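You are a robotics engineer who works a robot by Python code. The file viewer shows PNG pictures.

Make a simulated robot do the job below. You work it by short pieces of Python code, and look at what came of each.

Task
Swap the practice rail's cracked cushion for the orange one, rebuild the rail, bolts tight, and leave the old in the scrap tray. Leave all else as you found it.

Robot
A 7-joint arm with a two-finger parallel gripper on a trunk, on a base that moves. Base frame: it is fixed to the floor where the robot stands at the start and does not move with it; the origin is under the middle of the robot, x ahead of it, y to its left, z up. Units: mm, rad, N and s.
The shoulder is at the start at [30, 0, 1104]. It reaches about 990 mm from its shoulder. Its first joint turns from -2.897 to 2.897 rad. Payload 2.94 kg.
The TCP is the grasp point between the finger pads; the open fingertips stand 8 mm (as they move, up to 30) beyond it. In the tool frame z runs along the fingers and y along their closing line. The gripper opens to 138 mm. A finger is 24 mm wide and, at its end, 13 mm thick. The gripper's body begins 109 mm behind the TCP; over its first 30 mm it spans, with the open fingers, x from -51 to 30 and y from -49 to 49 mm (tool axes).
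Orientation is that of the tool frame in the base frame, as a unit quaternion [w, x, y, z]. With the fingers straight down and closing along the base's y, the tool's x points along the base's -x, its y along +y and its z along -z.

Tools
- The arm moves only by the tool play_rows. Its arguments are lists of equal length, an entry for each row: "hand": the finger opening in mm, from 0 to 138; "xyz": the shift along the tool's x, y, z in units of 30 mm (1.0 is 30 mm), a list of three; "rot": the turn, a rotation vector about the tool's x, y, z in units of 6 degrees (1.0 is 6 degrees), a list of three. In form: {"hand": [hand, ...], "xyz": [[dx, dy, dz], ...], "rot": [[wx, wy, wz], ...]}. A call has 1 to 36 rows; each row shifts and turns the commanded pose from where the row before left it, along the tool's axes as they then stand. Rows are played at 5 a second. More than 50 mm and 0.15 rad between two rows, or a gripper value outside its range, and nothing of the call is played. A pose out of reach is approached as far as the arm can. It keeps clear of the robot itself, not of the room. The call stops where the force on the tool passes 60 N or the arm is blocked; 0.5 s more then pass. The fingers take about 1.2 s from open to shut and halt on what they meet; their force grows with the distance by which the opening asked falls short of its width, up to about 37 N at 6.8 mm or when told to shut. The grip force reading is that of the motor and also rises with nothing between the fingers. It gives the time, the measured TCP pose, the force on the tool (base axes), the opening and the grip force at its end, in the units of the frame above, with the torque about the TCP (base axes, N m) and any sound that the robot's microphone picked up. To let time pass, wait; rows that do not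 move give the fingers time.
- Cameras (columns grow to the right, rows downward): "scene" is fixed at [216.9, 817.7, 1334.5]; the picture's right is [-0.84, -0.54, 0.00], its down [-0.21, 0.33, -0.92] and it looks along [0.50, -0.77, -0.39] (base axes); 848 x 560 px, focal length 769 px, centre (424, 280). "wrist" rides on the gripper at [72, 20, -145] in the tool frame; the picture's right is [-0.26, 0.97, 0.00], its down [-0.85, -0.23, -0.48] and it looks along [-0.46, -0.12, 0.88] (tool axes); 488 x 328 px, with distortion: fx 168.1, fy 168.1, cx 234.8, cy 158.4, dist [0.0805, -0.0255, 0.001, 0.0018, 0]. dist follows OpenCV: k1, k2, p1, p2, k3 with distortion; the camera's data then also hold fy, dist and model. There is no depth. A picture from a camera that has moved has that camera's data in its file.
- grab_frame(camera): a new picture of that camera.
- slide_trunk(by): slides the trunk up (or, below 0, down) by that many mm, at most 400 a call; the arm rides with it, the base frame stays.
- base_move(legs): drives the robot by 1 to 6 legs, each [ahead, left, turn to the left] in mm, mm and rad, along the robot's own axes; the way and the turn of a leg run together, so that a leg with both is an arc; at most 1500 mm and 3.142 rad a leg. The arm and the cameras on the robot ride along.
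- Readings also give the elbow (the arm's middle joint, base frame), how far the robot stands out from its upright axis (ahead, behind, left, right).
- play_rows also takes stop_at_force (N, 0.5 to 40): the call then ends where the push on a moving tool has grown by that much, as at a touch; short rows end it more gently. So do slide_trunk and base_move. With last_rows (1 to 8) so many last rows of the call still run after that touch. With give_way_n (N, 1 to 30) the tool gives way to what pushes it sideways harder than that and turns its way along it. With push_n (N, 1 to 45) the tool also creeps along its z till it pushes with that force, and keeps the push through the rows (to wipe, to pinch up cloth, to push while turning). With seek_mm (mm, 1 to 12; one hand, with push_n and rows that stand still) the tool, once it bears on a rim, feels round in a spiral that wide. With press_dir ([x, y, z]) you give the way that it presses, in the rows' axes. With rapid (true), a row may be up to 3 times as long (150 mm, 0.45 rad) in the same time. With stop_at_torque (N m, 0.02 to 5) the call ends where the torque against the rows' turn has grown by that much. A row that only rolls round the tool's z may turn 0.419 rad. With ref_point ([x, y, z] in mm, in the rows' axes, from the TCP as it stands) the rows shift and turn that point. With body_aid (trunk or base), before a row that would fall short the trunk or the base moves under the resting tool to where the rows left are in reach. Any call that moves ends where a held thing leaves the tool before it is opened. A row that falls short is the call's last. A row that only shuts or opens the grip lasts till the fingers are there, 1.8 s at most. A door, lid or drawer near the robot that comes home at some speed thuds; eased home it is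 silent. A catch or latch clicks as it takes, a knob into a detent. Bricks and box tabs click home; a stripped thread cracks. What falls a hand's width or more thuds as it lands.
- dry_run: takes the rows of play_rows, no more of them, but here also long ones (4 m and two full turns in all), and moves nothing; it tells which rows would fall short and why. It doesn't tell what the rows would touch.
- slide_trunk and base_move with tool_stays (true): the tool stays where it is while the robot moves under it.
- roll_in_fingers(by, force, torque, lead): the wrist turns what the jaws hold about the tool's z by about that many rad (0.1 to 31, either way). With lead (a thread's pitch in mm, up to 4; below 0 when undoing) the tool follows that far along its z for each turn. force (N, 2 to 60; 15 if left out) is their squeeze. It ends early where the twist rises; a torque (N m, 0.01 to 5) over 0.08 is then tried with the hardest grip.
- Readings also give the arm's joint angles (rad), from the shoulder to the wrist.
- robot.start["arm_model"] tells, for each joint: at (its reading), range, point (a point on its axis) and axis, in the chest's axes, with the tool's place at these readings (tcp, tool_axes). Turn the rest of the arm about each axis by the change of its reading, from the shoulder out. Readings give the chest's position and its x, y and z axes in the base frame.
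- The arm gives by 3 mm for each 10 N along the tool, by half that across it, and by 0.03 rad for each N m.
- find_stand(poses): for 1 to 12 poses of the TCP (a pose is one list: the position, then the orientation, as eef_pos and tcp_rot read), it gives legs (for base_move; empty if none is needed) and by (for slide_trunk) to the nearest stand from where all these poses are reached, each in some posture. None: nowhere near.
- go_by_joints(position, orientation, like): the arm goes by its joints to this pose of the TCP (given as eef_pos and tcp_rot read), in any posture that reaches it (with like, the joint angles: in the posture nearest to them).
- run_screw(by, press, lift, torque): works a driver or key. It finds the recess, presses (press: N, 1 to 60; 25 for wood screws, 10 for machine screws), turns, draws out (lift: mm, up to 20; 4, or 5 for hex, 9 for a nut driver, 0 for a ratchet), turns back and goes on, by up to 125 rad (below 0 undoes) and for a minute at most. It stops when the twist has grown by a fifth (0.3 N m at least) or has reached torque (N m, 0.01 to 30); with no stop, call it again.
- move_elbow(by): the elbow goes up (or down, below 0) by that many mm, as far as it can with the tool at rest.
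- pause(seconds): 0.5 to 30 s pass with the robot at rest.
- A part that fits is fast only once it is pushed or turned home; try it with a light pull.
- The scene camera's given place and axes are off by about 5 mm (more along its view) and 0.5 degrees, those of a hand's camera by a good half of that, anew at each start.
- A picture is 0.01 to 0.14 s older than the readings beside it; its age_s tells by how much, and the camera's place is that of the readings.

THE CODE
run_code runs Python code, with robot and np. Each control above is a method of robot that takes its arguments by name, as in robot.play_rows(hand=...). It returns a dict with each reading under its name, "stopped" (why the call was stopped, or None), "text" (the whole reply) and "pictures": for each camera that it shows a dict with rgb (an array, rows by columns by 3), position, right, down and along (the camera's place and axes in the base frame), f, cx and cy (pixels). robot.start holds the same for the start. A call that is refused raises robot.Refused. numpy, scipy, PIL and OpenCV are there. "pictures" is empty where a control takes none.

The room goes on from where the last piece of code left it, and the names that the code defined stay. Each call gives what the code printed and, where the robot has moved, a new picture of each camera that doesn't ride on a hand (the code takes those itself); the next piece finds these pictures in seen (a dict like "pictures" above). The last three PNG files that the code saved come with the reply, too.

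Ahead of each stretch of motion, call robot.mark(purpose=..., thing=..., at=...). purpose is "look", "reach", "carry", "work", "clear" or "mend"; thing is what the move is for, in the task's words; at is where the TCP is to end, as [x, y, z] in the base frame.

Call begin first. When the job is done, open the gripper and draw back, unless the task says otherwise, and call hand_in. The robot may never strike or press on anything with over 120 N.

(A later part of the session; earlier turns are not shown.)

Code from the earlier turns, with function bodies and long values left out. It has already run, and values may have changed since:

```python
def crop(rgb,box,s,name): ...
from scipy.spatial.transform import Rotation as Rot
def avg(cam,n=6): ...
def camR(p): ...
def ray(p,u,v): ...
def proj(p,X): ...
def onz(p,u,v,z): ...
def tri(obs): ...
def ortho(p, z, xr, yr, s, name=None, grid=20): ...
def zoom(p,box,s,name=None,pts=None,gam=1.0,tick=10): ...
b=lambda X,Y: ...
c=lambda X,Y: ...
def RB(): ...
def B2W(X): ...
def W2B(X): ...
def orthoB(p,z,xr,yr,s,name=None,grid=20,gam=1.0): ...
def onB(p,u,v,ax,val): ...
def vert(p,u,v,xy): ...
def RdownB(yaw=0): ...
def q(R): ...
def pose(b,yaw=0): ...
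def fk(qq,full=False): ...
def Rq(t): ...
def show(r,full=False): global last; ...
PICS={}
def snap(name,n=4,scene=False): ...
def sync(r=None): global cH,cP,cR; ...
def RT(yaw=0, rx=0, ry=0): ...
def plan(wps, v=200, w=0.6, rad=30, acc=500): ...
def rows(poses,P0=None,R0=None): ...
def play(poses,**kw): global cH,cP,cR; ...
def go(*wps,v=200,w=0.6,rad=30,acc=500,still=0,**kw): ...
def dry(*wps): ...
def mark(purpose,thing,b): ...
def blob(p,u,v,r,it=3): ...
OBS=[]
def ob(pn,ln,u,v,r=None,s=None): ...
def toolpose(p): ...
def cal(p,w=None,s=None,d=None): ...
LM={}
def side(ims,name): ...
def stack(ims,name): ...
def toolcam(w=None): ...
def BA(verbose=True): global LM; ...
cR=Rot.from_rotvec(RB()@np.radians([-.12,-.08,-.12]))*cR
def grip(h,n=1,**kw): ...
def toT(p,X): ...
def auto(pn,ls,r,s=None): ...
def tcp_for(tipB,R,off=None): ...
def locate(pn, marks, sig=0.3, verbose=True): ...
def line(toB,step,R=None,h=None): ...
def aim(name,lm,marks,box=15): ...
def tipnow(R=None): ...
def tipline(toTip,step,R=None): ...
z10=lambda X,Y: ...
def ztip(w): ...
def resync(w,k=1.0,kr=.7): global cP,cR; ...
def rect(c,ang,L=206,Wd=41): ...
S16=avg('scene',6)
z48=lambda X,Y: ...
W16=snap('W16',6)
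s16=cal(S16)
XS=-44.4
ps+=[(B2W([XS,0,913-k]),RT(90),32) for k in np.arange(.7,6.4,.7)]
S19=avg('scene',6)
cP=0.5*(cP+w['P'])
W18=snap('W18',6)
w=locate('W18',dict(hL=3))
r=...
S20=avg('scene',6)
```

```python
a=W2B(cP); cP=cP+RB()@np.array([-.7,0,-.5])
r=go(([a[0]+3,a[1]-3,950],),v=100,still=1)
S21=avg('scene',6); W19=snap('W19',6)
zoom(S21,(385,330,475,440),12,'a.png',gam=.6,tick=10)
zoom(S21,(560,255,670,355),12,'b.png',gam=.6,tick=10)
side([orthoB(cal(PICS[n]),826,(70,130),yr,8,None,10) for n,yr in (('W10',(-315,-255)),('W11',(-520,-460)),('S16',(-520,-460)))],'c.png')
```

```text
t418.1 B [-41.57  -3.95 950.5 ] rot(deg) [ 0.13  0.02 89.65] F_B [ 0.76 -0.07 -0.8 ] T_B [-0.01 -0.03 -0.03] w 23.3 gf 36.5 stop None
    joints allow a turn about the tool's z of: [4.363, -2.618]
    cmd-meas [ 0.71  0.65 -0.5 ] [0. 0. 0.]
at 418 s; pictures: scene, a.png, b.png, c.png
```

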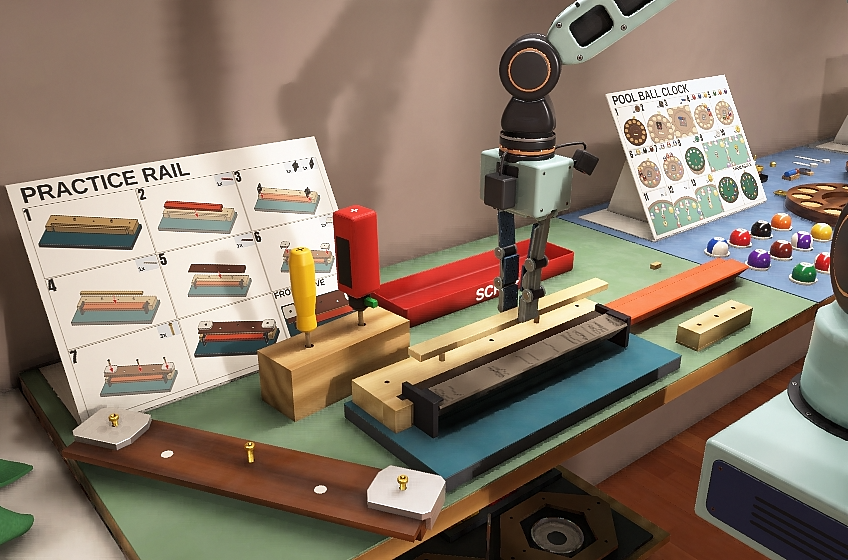

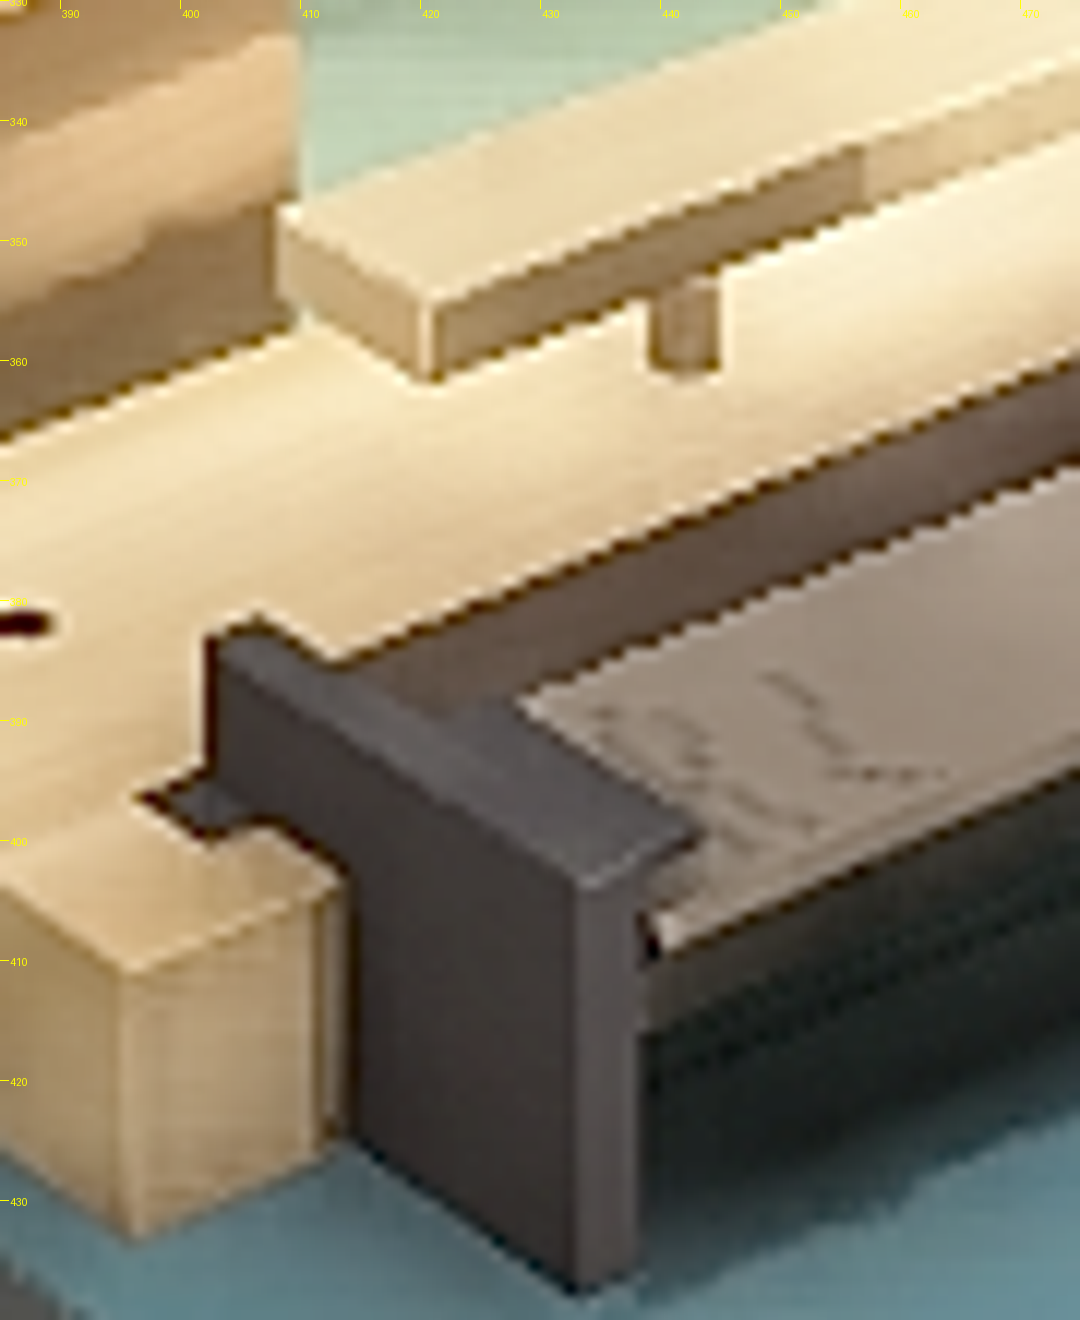

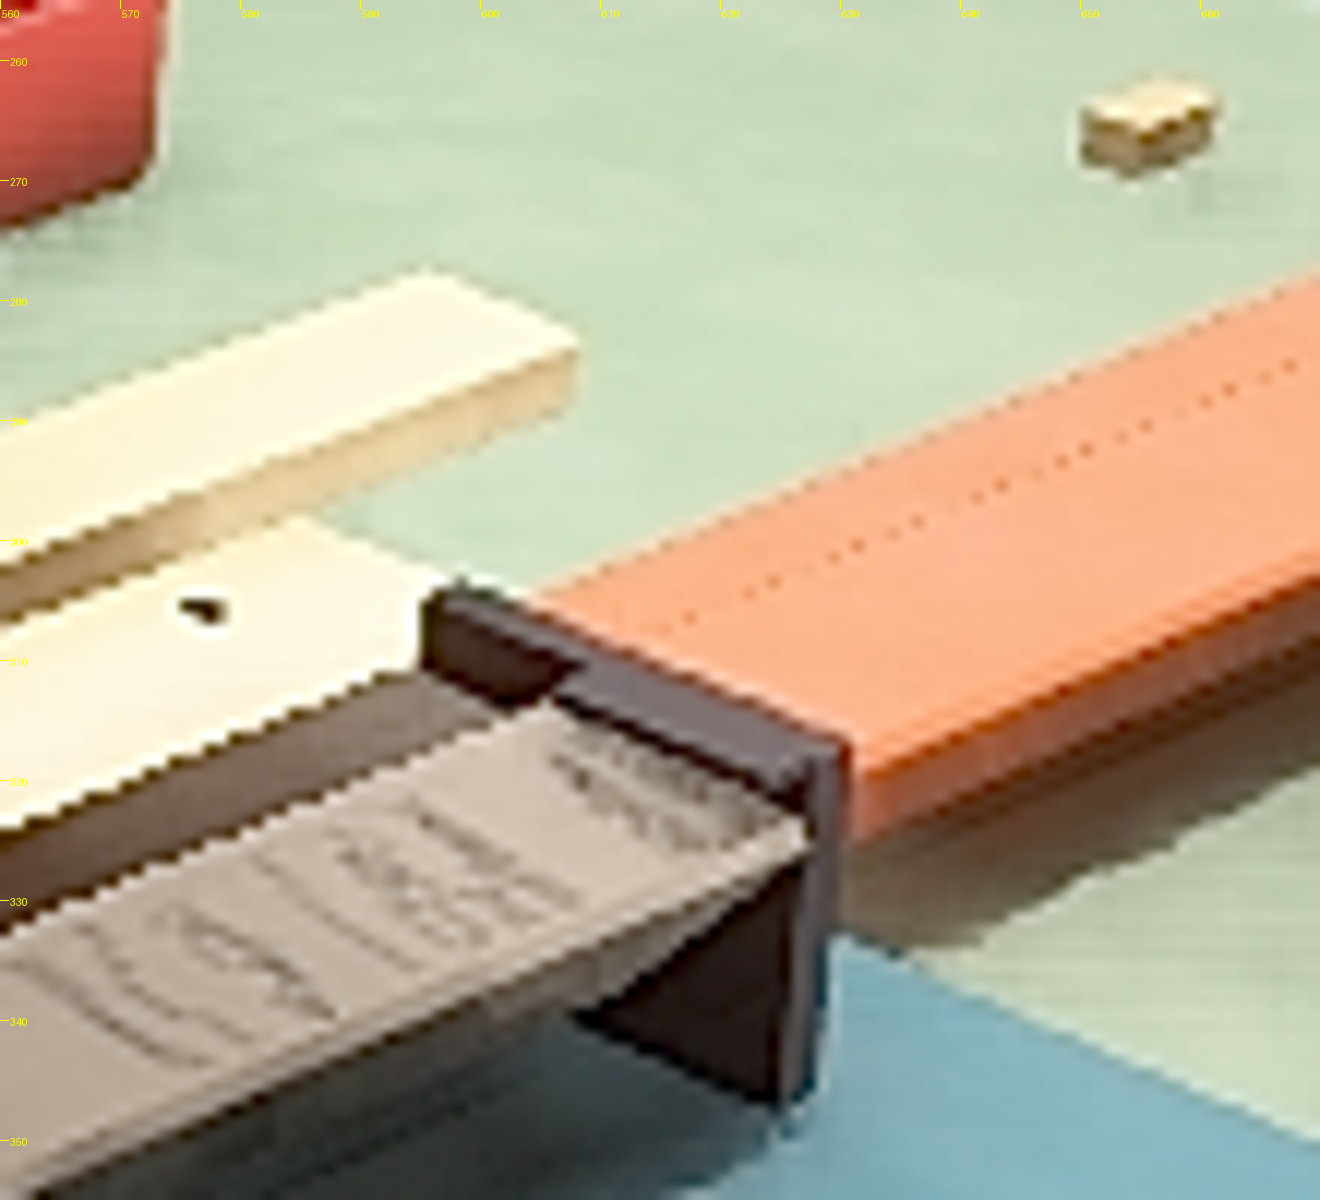

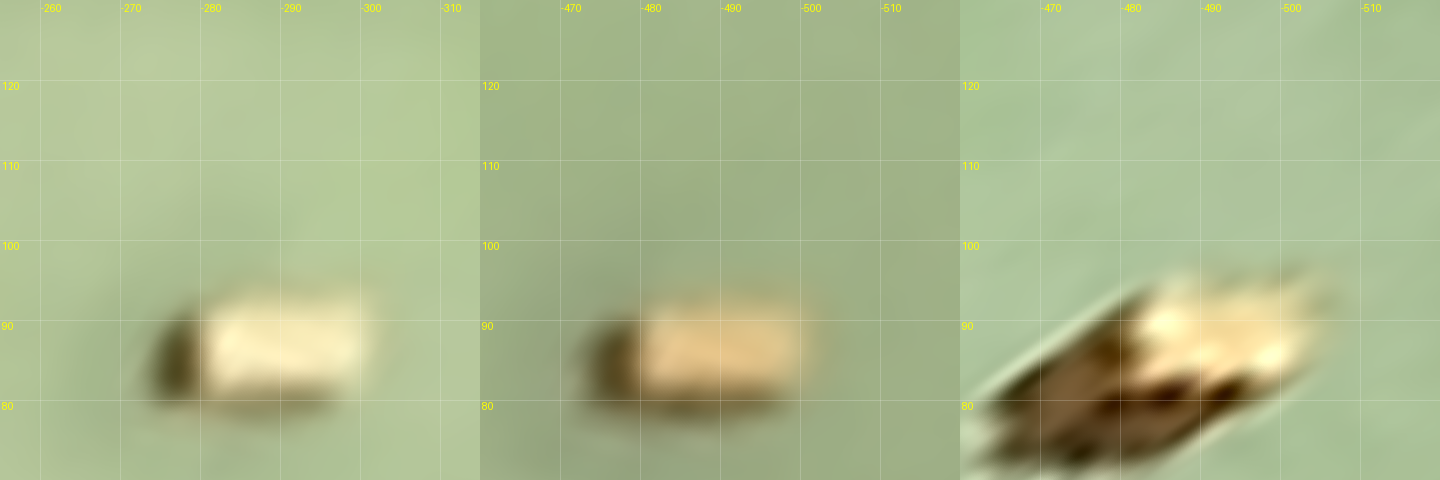

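```python
s21=cal(S21); z12=lambda X,Y:(385+X/12,330+Y/12)
w19=cal(W19); print('tcp',W2B(w19['P']))
c1=onB(s21,*z12(428,302),0,W2B(w19['P'])[0]-11.5); print('strip corner',c1,vert(s21,*z12(428,385),c1[:2]))
mark('carry','wooden strip to the front of the base board',[-128,0,873])
r=go(([-126,0,945],RT(90)),([-128,0,880],),v=130,rad=30)
a=W2B(cP); r=play(line(a-[0,0,11],1.0),stop_at_force=2.5)
W20=snap('W20',6); S22=avg('scene',4)
zoom(W20,(0,0,488,328),3,'b.png',tick=20)
```

```text
tcp [-41.57  -3.86 949.98]
strip corner [-53.07 161.61 923.32] [-53.09 161.6  914.6 ]
t420.1 B [-127.79    2.28  878.6 ] rot(deg) [ 0.15 -0.11 90.13] F_B [ 0.06  0.13 -1.3 ] T_B [ 0.01 -0.02 -0.02] w 23.3 gf 36.6 stop None
    joints allow a turn about the tool's z of: [5.411, -2.793]
    cmd-meas [-0.21 -2.28  1.4 ] [-0.16 -0.03 -0.13]
t422.1 B [-128.16    0.48  875.  ] rot(deg) [ 0.15 -0.11 90.13] F_B [-0.69  0.2   0.4 ] T_B [0.   0.03 0.01] w 23.3 gf 37.0 stop stopped in row 8: the force on the tool changed by as much as was asked; the commanded pose now lies on the row's line, as far along as the tool got
    joints allow a turn about the tool's z of: [5.411, -2.793]
    stopped in row 8: the force on the tool changed by as much as was asked; the commanded pose now lies on the row's line, as far along as the tool got
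at 422 s; pictures: scene, b.png
```

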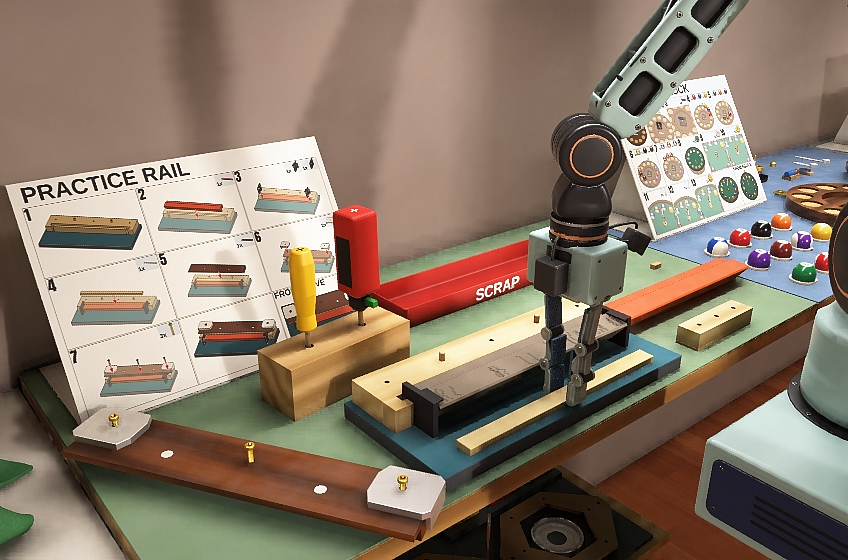

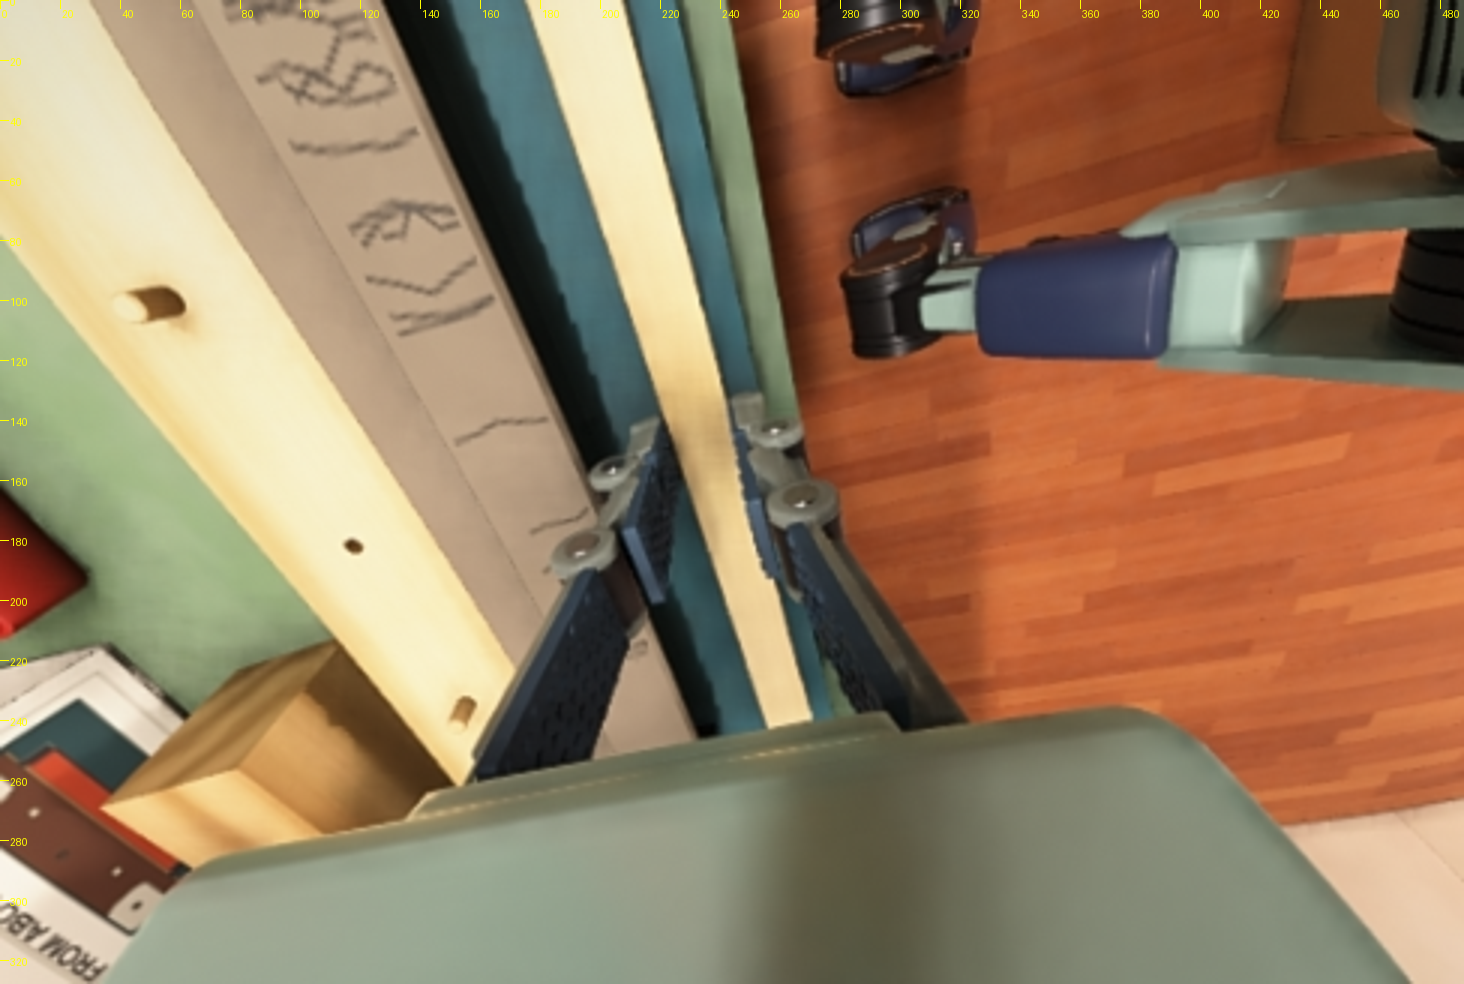

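```python
w=locate('W20',dict(hM=4.5)); STRIP_PARK=W2B(w['P']); resync(w,.6)
mark('clear','wooden strip',[-128,0,930])
r=grip(33,2); a=W2B(cP)
mark('reach','left end piece',[-42.5,168.5,905])
r=go(([a[0],a[1],935],RT(88),33),([-55,150,955],RT(8),22),([-42.5,168.5,935],RT(0),20),v=200,w=.72,rad=25,still=1)
W21=snap('W21',6); S23=avg('scene',6); zoom(W21,(0,0,488,328),3,'b.png',tick=20)
w=locate('W21',dict(hM=4)); orthoB(w,882.5,(-100,10),(140,215),11,'a.png',5)
```

```text
W20 tcp [-127.92    0.05  874.61] d [-0.04 -0.12 -0.1 ] [ 0.    0.   -0.01] res [0.06]
t422.9 B [-128.19    0.58  875.  ] rot(deg) [-0.5  -0.08 90.13] F_B [ 0.69 -0.2  -0.2 ] T_B [-0.01  0.03 -0.02] w 32.6 gf 0.0 stop None
    mean force: [-0.25, -0.04, 0.22]
    joints allow a turn about the tool's z of: [5.411, -2.793]
    cmd-meas [ 0.17 -0.35 -0.23] [0.4  0.44 0.03]
t426.6 B [-44.01 168.07 933.5 ] rot(deg) [-0.11 -0.02  0.12] F_B [ 0.94 -0.64  0.  ] T_B [-0.01 -0.03  0.05] w 20.0 gf 0.0 stop None
    joints allow a turn about the tool's z of: [3.316, -4.363]
    cmd-meas [1.51 0.43 1.5 ] [ 0.11  0.02 -0.12]
W21 tcp [-44.11 167.97 933.39] d [-0.08  0.03 -0.07] [ 0.01  0.   -0.  ] res [0.06]
at 427 s; pictures: scene, b.png, a.png
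```

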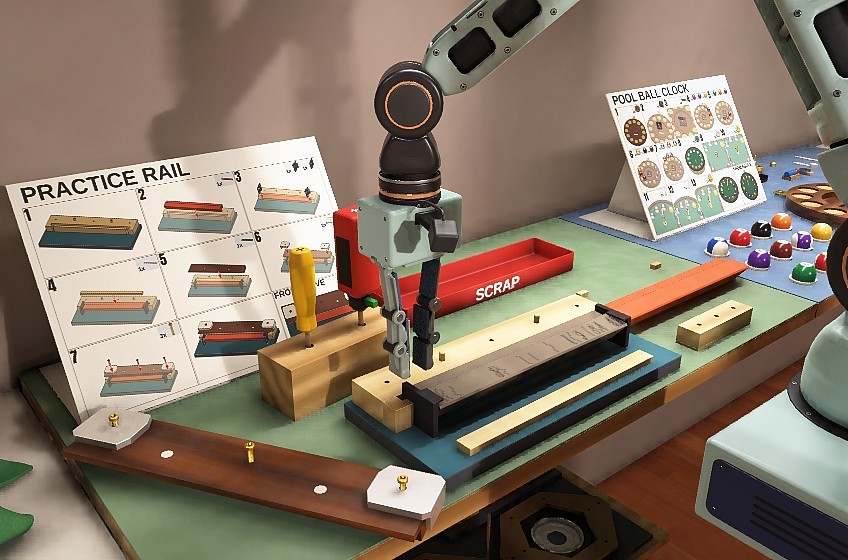

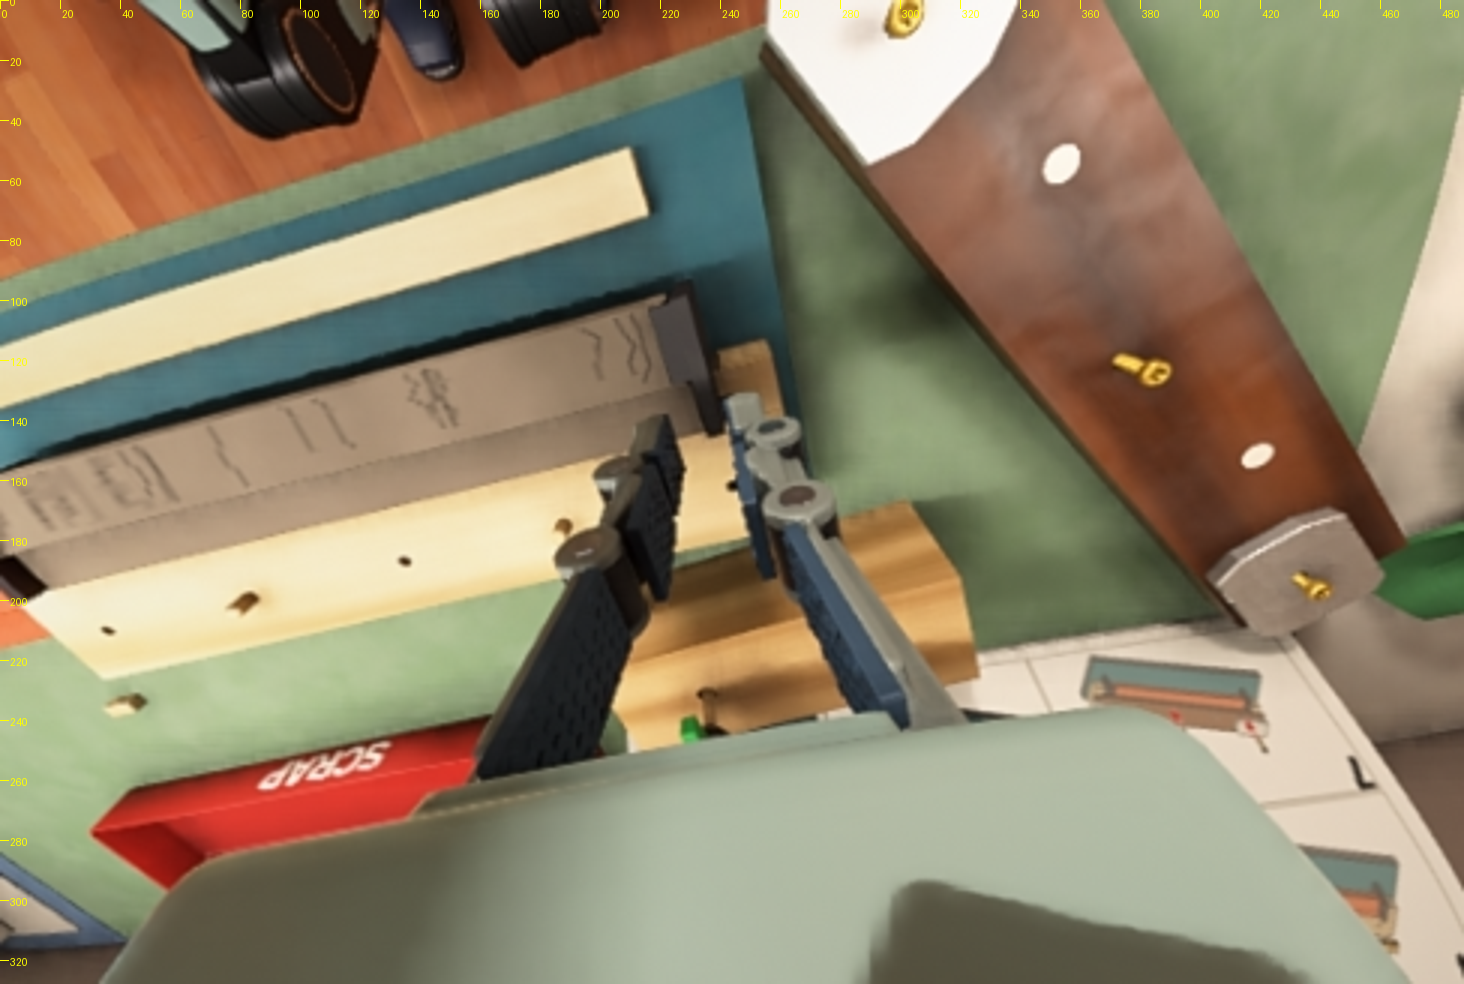

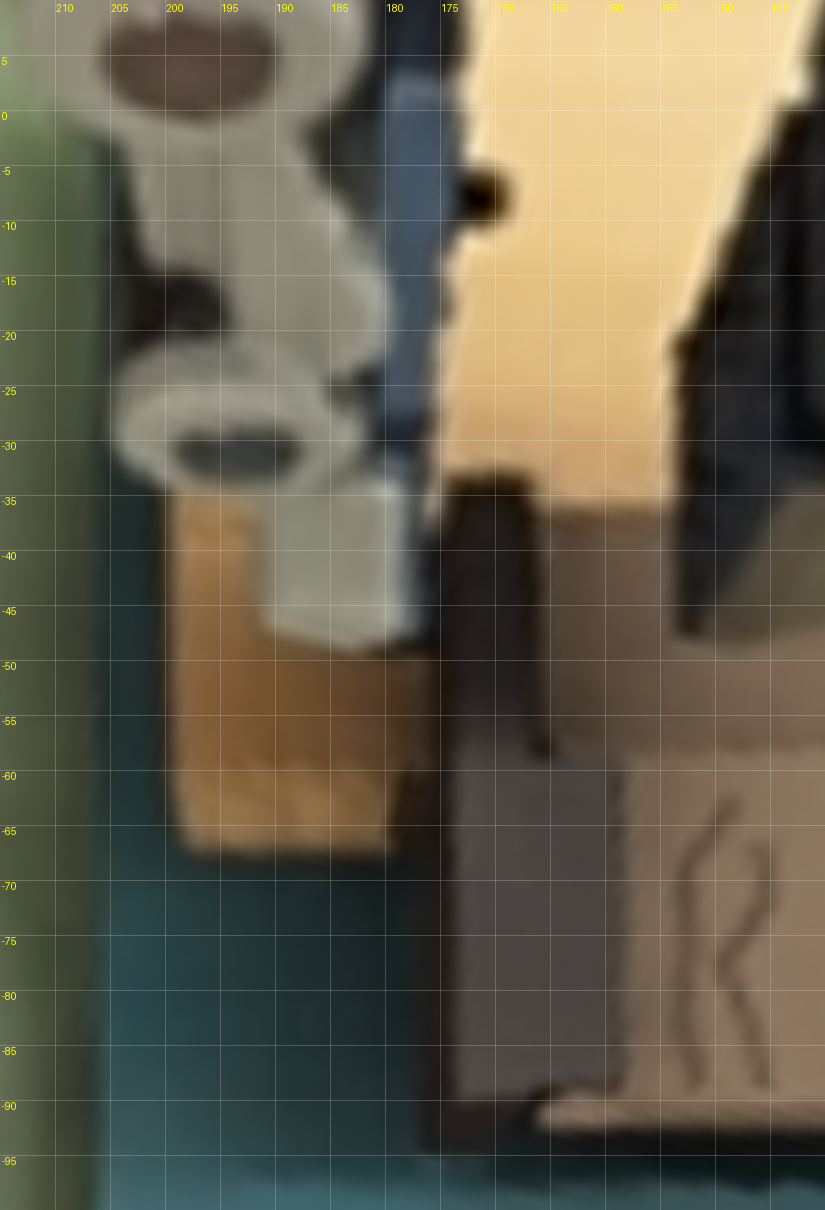

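```python
ob('W21','hM',135,187.2,3.8); ob('W21','hR',36.2,210.4,3.5,.35); ob('W21','pFL',247.7,25.7); ob('W21','sFL',321,193,None,.8)
ob('W20','hM',117.8,182.2,4.8); ob('W20','sFR',80.5,256.3); ob('W20','sBR',34,268.7)
BA(False); print({k:W2B(LM[k]) for k in('hL','hM','hR','pFL')})
w=cal(W21); s21=cal(S21); print('tcp',W2B(w['P']))
def pxB(p,b): return tuple(proj(p,B2W(b))[0])
w_old=w
for n,bb,sp in [('front outer top',[-89.8,173.8,882.5],z12(582,885)),('lip front inner',[-89,158.5,882.5],z12(700,830)),('rear inner top',[-33,166.8,882.5],z12(260,617)),('rear outer top',[-33,174,882.5],z12(205,640))]:
    X,e=tri([(w,*pxB(w,bb)),(s21,*sp)]); print(n,W2B(X),e)
stack([orthoB(w,z,(-100,-20),(-60,190),6,None,10,gam=.7) for z in (874,)]+[orthoB(s21,874,(-100,-20),(-60,190),6,None,10,gam=.7)],'a.png')
```

```text
wrist [0.42 0.07 1.49] [-0.45 -0.03  0.16] scene [ 3.31 -3.53 -2.45] [-0.14 -0.19  0.12] cost 30.695469439648907 109 fing [11.94  7.87 27.47  0.18]
sd [0.43 0.33 0.89] [0.1  0.07 0.05]
{'hL': array([ -0.08, 169.67, 867.83]), 'hM': array([ -0.54,   0.35, 868.6 ]), 'hR': array([  -0.11, -170.17,  867.99]), 'pFL': array([-150.68,  209.96,  837.67])}
tcp [-44.14 167.71 933.24]
front outer top [-90.   173.77 883.5 ] [0.1, 0.1]
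lip front inner [-88.99 158.65 882.9 ] [0.1, 0.1]
rear inner top [-33.36 166.68 882.9 ] [0.3, 0.3]
rear outer top [-33.65 173.74 883.2 ] [0.5, 0.5]
at 427 s; pictures: a.png
```

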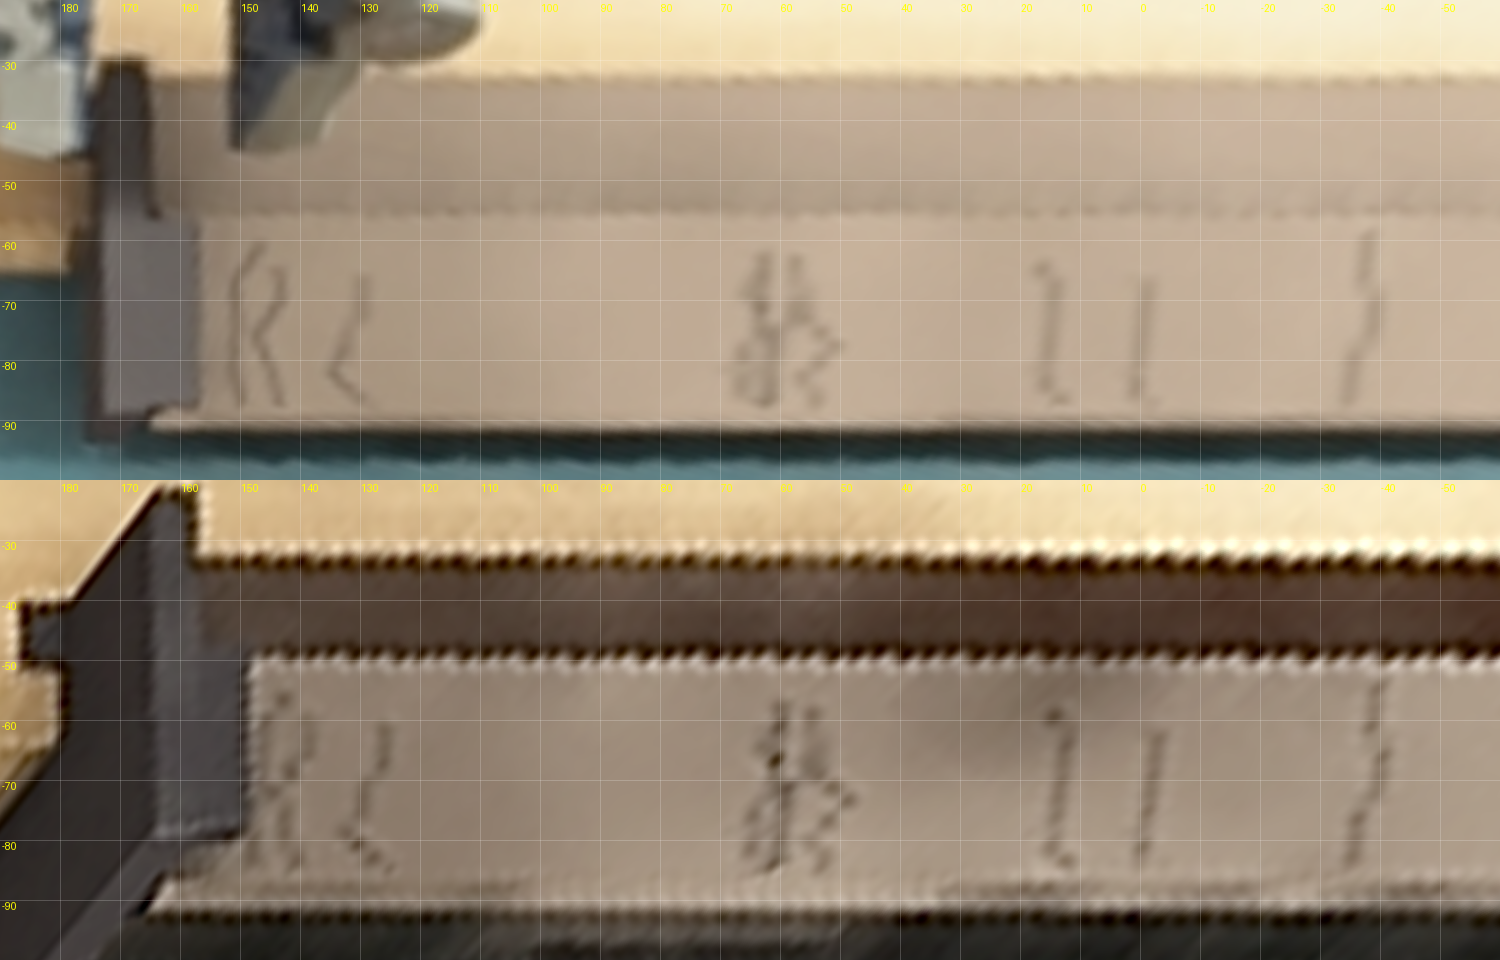

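```python
resync(w)
r=go(([-42.7,170.2,904.8],RT(0),17),v=60,still=1,stop_at_force=5)
r=grip(0,2)
W22=snap('W22',6); w=locate('W22',dict(hM=4.5,hR=3.5)); FL_TCP=W2B(w['P']); FL_R=Rot.from_matrix(w['R']); FL_CMD=W2B(cP)
if r['width']>4:
    a=W2B(cP); mark('carry','left end piece',a+[0,0,36])
    r=play(line(a+[0,0,10],1.3)+[(B2W(a+[0,0,k]),cR,0) for k in(13,17,22,27,32,36)],stop_at_force=14)
S24=avg('scene',6)
zoom(S24,(380,330,470,445),10,'a.png',gam=.6); zoom(W22,(190,80,300,200),9,'b.png',gam=.7)
```

```text
t428.6 B [-41.94 169.48 904.8 ] rot(deg) [ 0.04 -0.23  0.12] F_B [-0.06  0.19  1.  ] T_B [-0.06 -0.04 -0.06] w 17.0 gf 0.2 stop None
    joints allow a turn about the tool's z of: [3.316, -4.363]
    cmd-meas [-0.76  0.72  0.  ] [-0.04  0.23 -0.12]
t429.6 B [-42.16 169.51 904.8 ] rot(deg) [ 0.04 -0.23  0.12] F_B [-0.6  -0.41  0.3 ] T_B [-0.01 -0.01 -0.03] w 7.7 gf 36.8 stop None
    mean force: [0.22, -0.42, 0.41]
    joints allow a turn about the tool's z of: [3.316, -4.363]
    cmd-meas [-0.54  0.69  0.  ] [-0.04  0.23 -0.12]
W22 tcp [-42.45 169.56 904.14] d [-0.01 -0.04  0.06] [-0.01  0.   -0.  ] res [0.01 0.02]
t432.9 B [-42.75 171.   942.9 ] rot(deg) [ 0.04 -0.23  0.12] F_B [0.07 0.44 0.4 ] T_B [0.   0.   0.02] w 7.7 gf 37.1 stop None
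    joints allow a turn about the tool's z of: [3.316, -4.363]
    cmd-meas [ 0.05 -0.8  -2.1 ] [-0.04  0.23 -0.12]
at 433 s; pictures: scene, a.png, b.png
```

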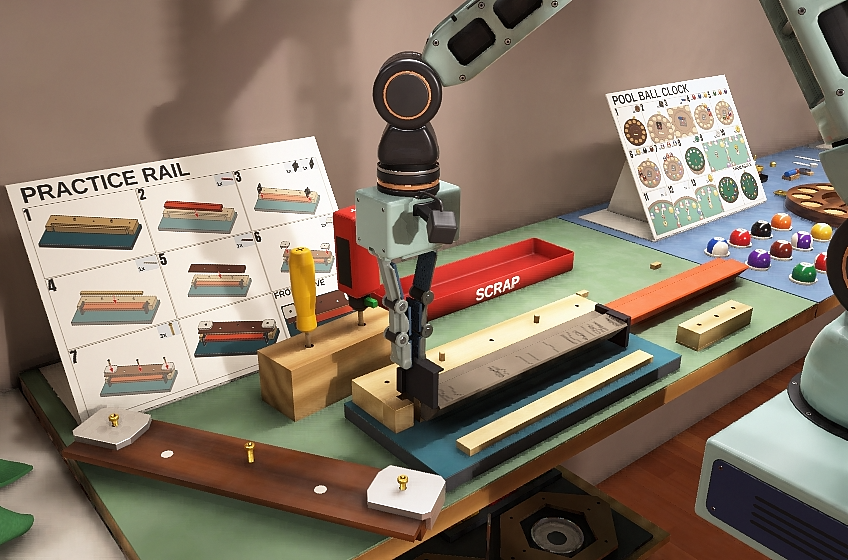

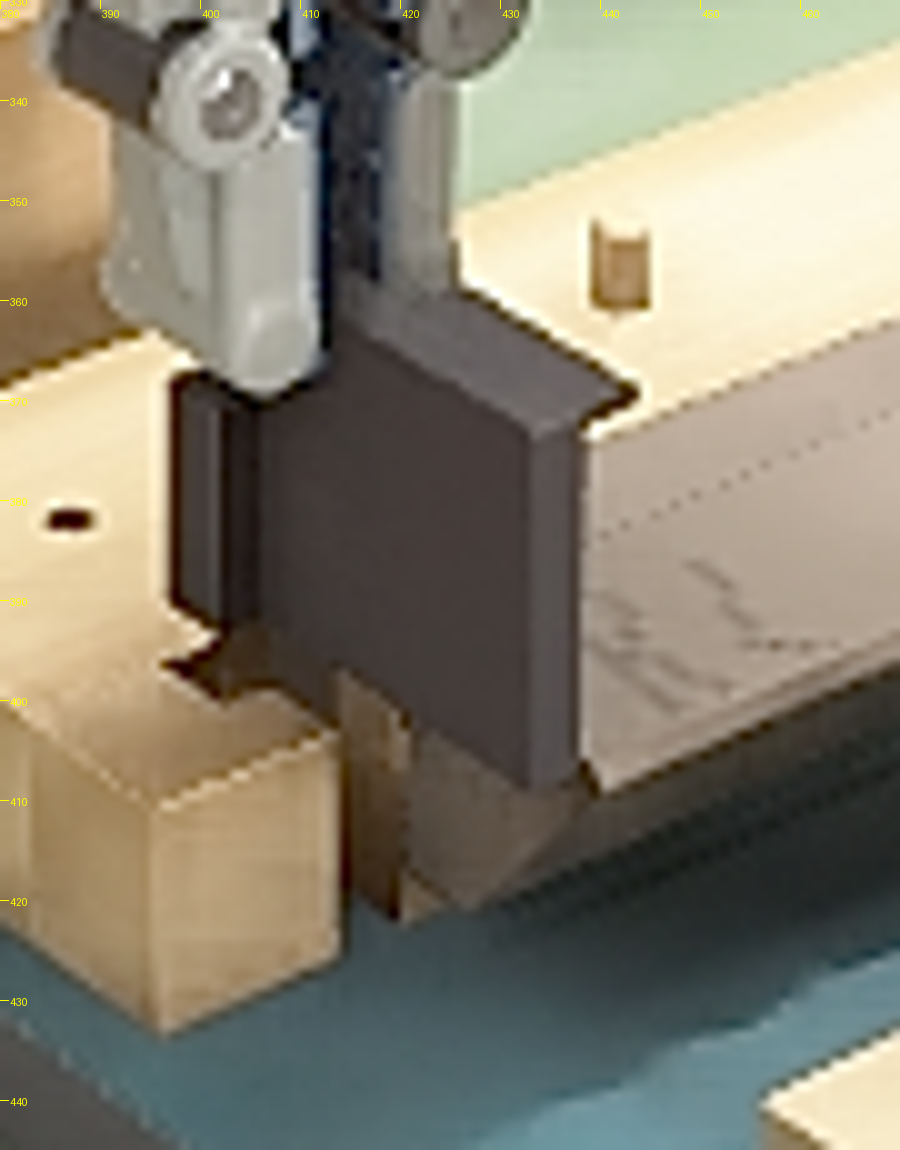

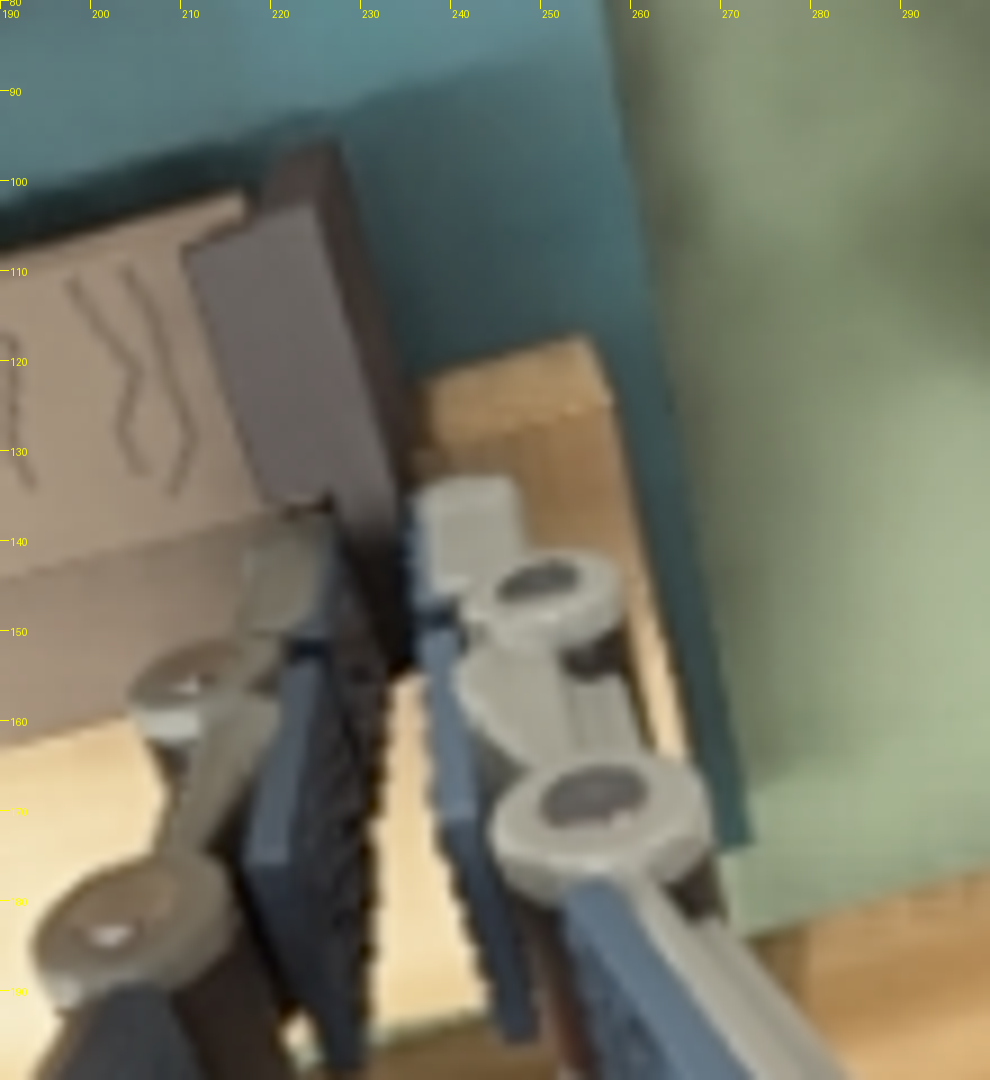

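```python
W23=snap('W23',6); w=locate('W23',dict(hM=4,hR=3.5)); resync(w,.7)
mark('carry','left end piece to the base board corner',[-98.5,190,904])
r=go(([-60,185,945],RT(0)),([-98.5,190,938],),([-98.5,190,909],),v=110,rad=15)
a=W2B(cP); r=play(line(a-[0,0,9],.9),stop_at_force=2.5)
W24=snap('W24',6); w=locate('W24',dict(hM=4,hR=3)); FL_PARK=W2B(w['P'])
zoom(W24,(0,0,488,328),3,'b.png',tick=20)
```

```text
W23 tcp [-42.   170.56 942.19] d [-0.04 -0.1  -0.04] [0.   0.   0.01] res [0.21 0.15]
t434.5 B [-97.82 191.42 909.9 ] rot(deg) [ 0.04 -0.23  0.12] F_B [ 0.25 -0.44 -0.4 ] T_B [-0.01 -0.    0.  ] w 7.7 gf 36.6 stop None
    joints allow a turn about the tool's z of: [3.316, -4.538]
    cmd-meas [-0.68 -1.42 -0.9 ] [-0.04  0.23 -0.12]
t436.4 B [-96.69 191.16 904.1 ] rot(deg) [ 0.04 -0.23  0.12] F_B [0.38 0.12 0.3 ] T_B [-0.02  0.03  0.01] w 7.7 gf 36.9 stop stopped in row 7: the force on the tool changed by as much as was asked; the commanded pose now lies on the row's line, as far along as the tool got
    joints allow a turn about the tool's z of: [3.316, -4.538]
    stopped in row 7: the force on the tool changed by as much as was asked; the commanded pose now lies on the row's line, as far along as the tool got
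W24 tcp [-96.69 190.61 904.42] d [-0.1  -0.47  0.76] [-0.05  0.   -0.02] res [0.18 0.06]
at 436 s; pictures: scene, b.png
```

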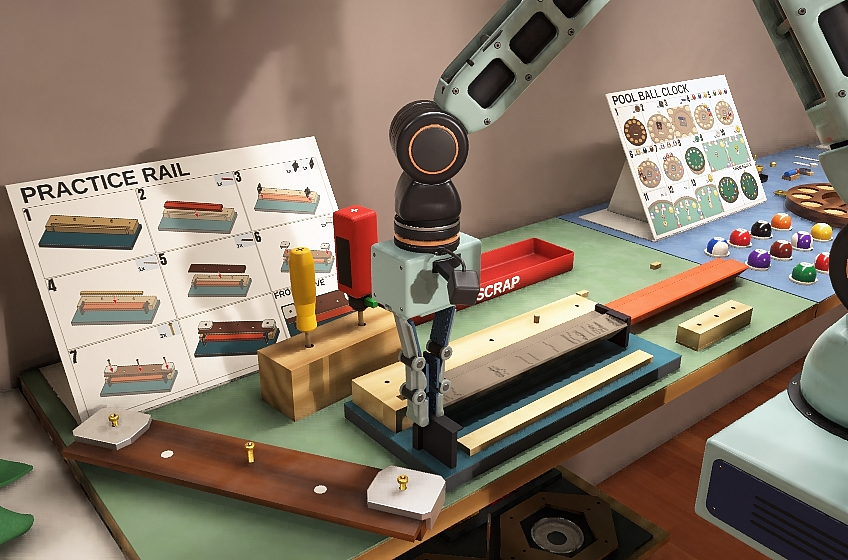

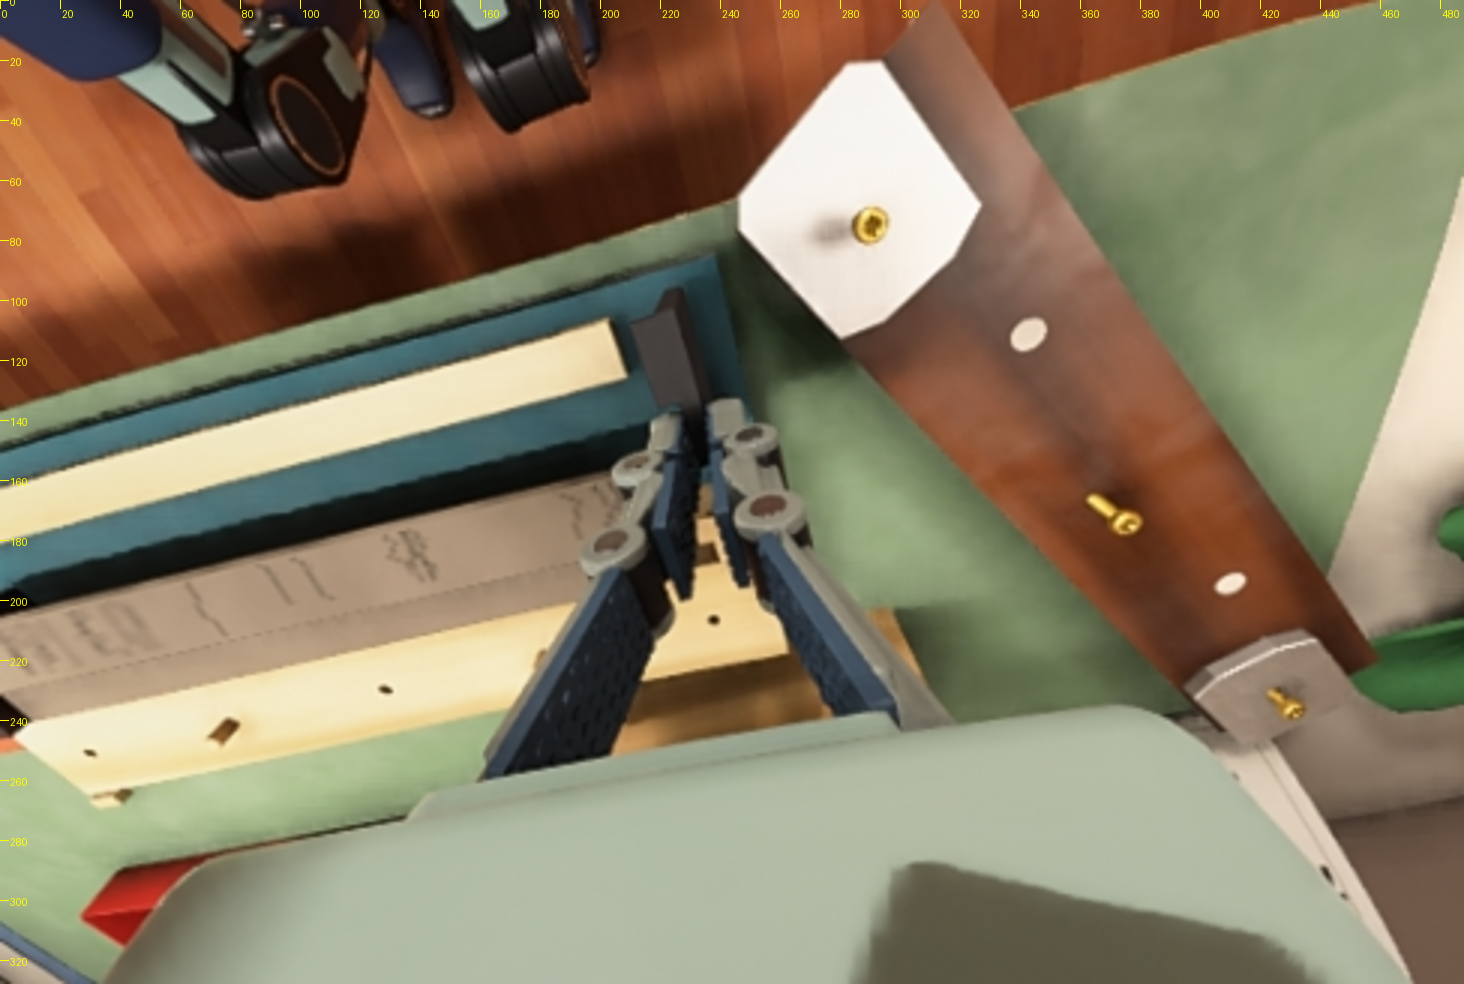

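```python
w=locate('W24',dict(hM=4,hR=3,hL=3.5)); FL_PARK=W2B(w['P']); resync(w,.7)
mark('clear','left end piece',W2B(cP)+[0,0,30])
r=play([(cP,cR,h) for h in (9,14,18,18)]); a=W2B(cP)
mark('reach','right end piece',[-42.7,-170,905])
r=go(([a[0],a[1],945],RT(0),18),([-48,-150,950],RT(0),18),([-42.7,-170,933],RT(0),18),v=220,rad=18,still=1)
W25=snap('W25',6); S25=avg('scene',6); zoom(W25,(0,0,488,328),3,'b.png',tick=20)
w=locate('W25',dict(hM=4,hL=3.5,h1=4,h2=4)); orthoB(w,883.1,(-100,10),(-215,-140),11,'a.png',5,gam=.7)
```

```text
W24 tcp [-96.71 190.53 904.3 ] d [-0.12 -0.55  0.64] [-0.06  0.   -0.02] res [0.19 0.07 0.07]
t437.7 B [-96.69 191.16 904.1 ] rot(deg) [ 0.04 -0.23  0.12] F_B [-0.26 -0.5   0.1 ] T_B [ 0.03 -0.01  0.04] w 17.4 gf 0.0 stop None
    mean force: [0.15, 0.03, 0.03]
    joints allow a turn about the tool's z of: [3.316, -4.538]
    cmd-meas [-0.02 -0.44  0.14] [0.   0.01 0.  ]
t440.6 B [ -44.27 -169.54  933.6 ] rot(deg) [-0.13  0.1  -0.24] F_B [-0.03 -0.22 -0.6 ] T_B [0.   0.   0.04] w 17.4 gf 0.1 stop None
    joints allow a turn about the tool's z of: [3.316, -3.665]
    cmd-meas [ 1.57 -0.46 -0.6 ] [ 0.13 -0.1   0.24]
Traceback (most recent call last):
  File "code55", line 8, in <module>
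    w=locate('W25',dict(hM=4,hL=3.5,h1=4,h2=4)); orthoB(w,883.1,(-100,10),(-215,-140),11,'a.png',5,gam=.7)
  File "code18", line 13, in locate
    u,v=proj(c0,LM[l])[0]; uv.append(blob(p,u,v,rr)); X.append(LM[l])
                                     ~~~~^^^^^^^^^^
  File "code11", line 10, in blob
    wt=np.linalg.norm(sub-bg,axis=2)*(d<=r); mx=np.percentile(wt[d<=r],97)
                                                ~~~~~~~~~~~~~^^^^^^^^^^^^^
IndexError: index -1 is out of bounds for axis 0 with size 0
at 441 s; pictures: scene, b.png
```

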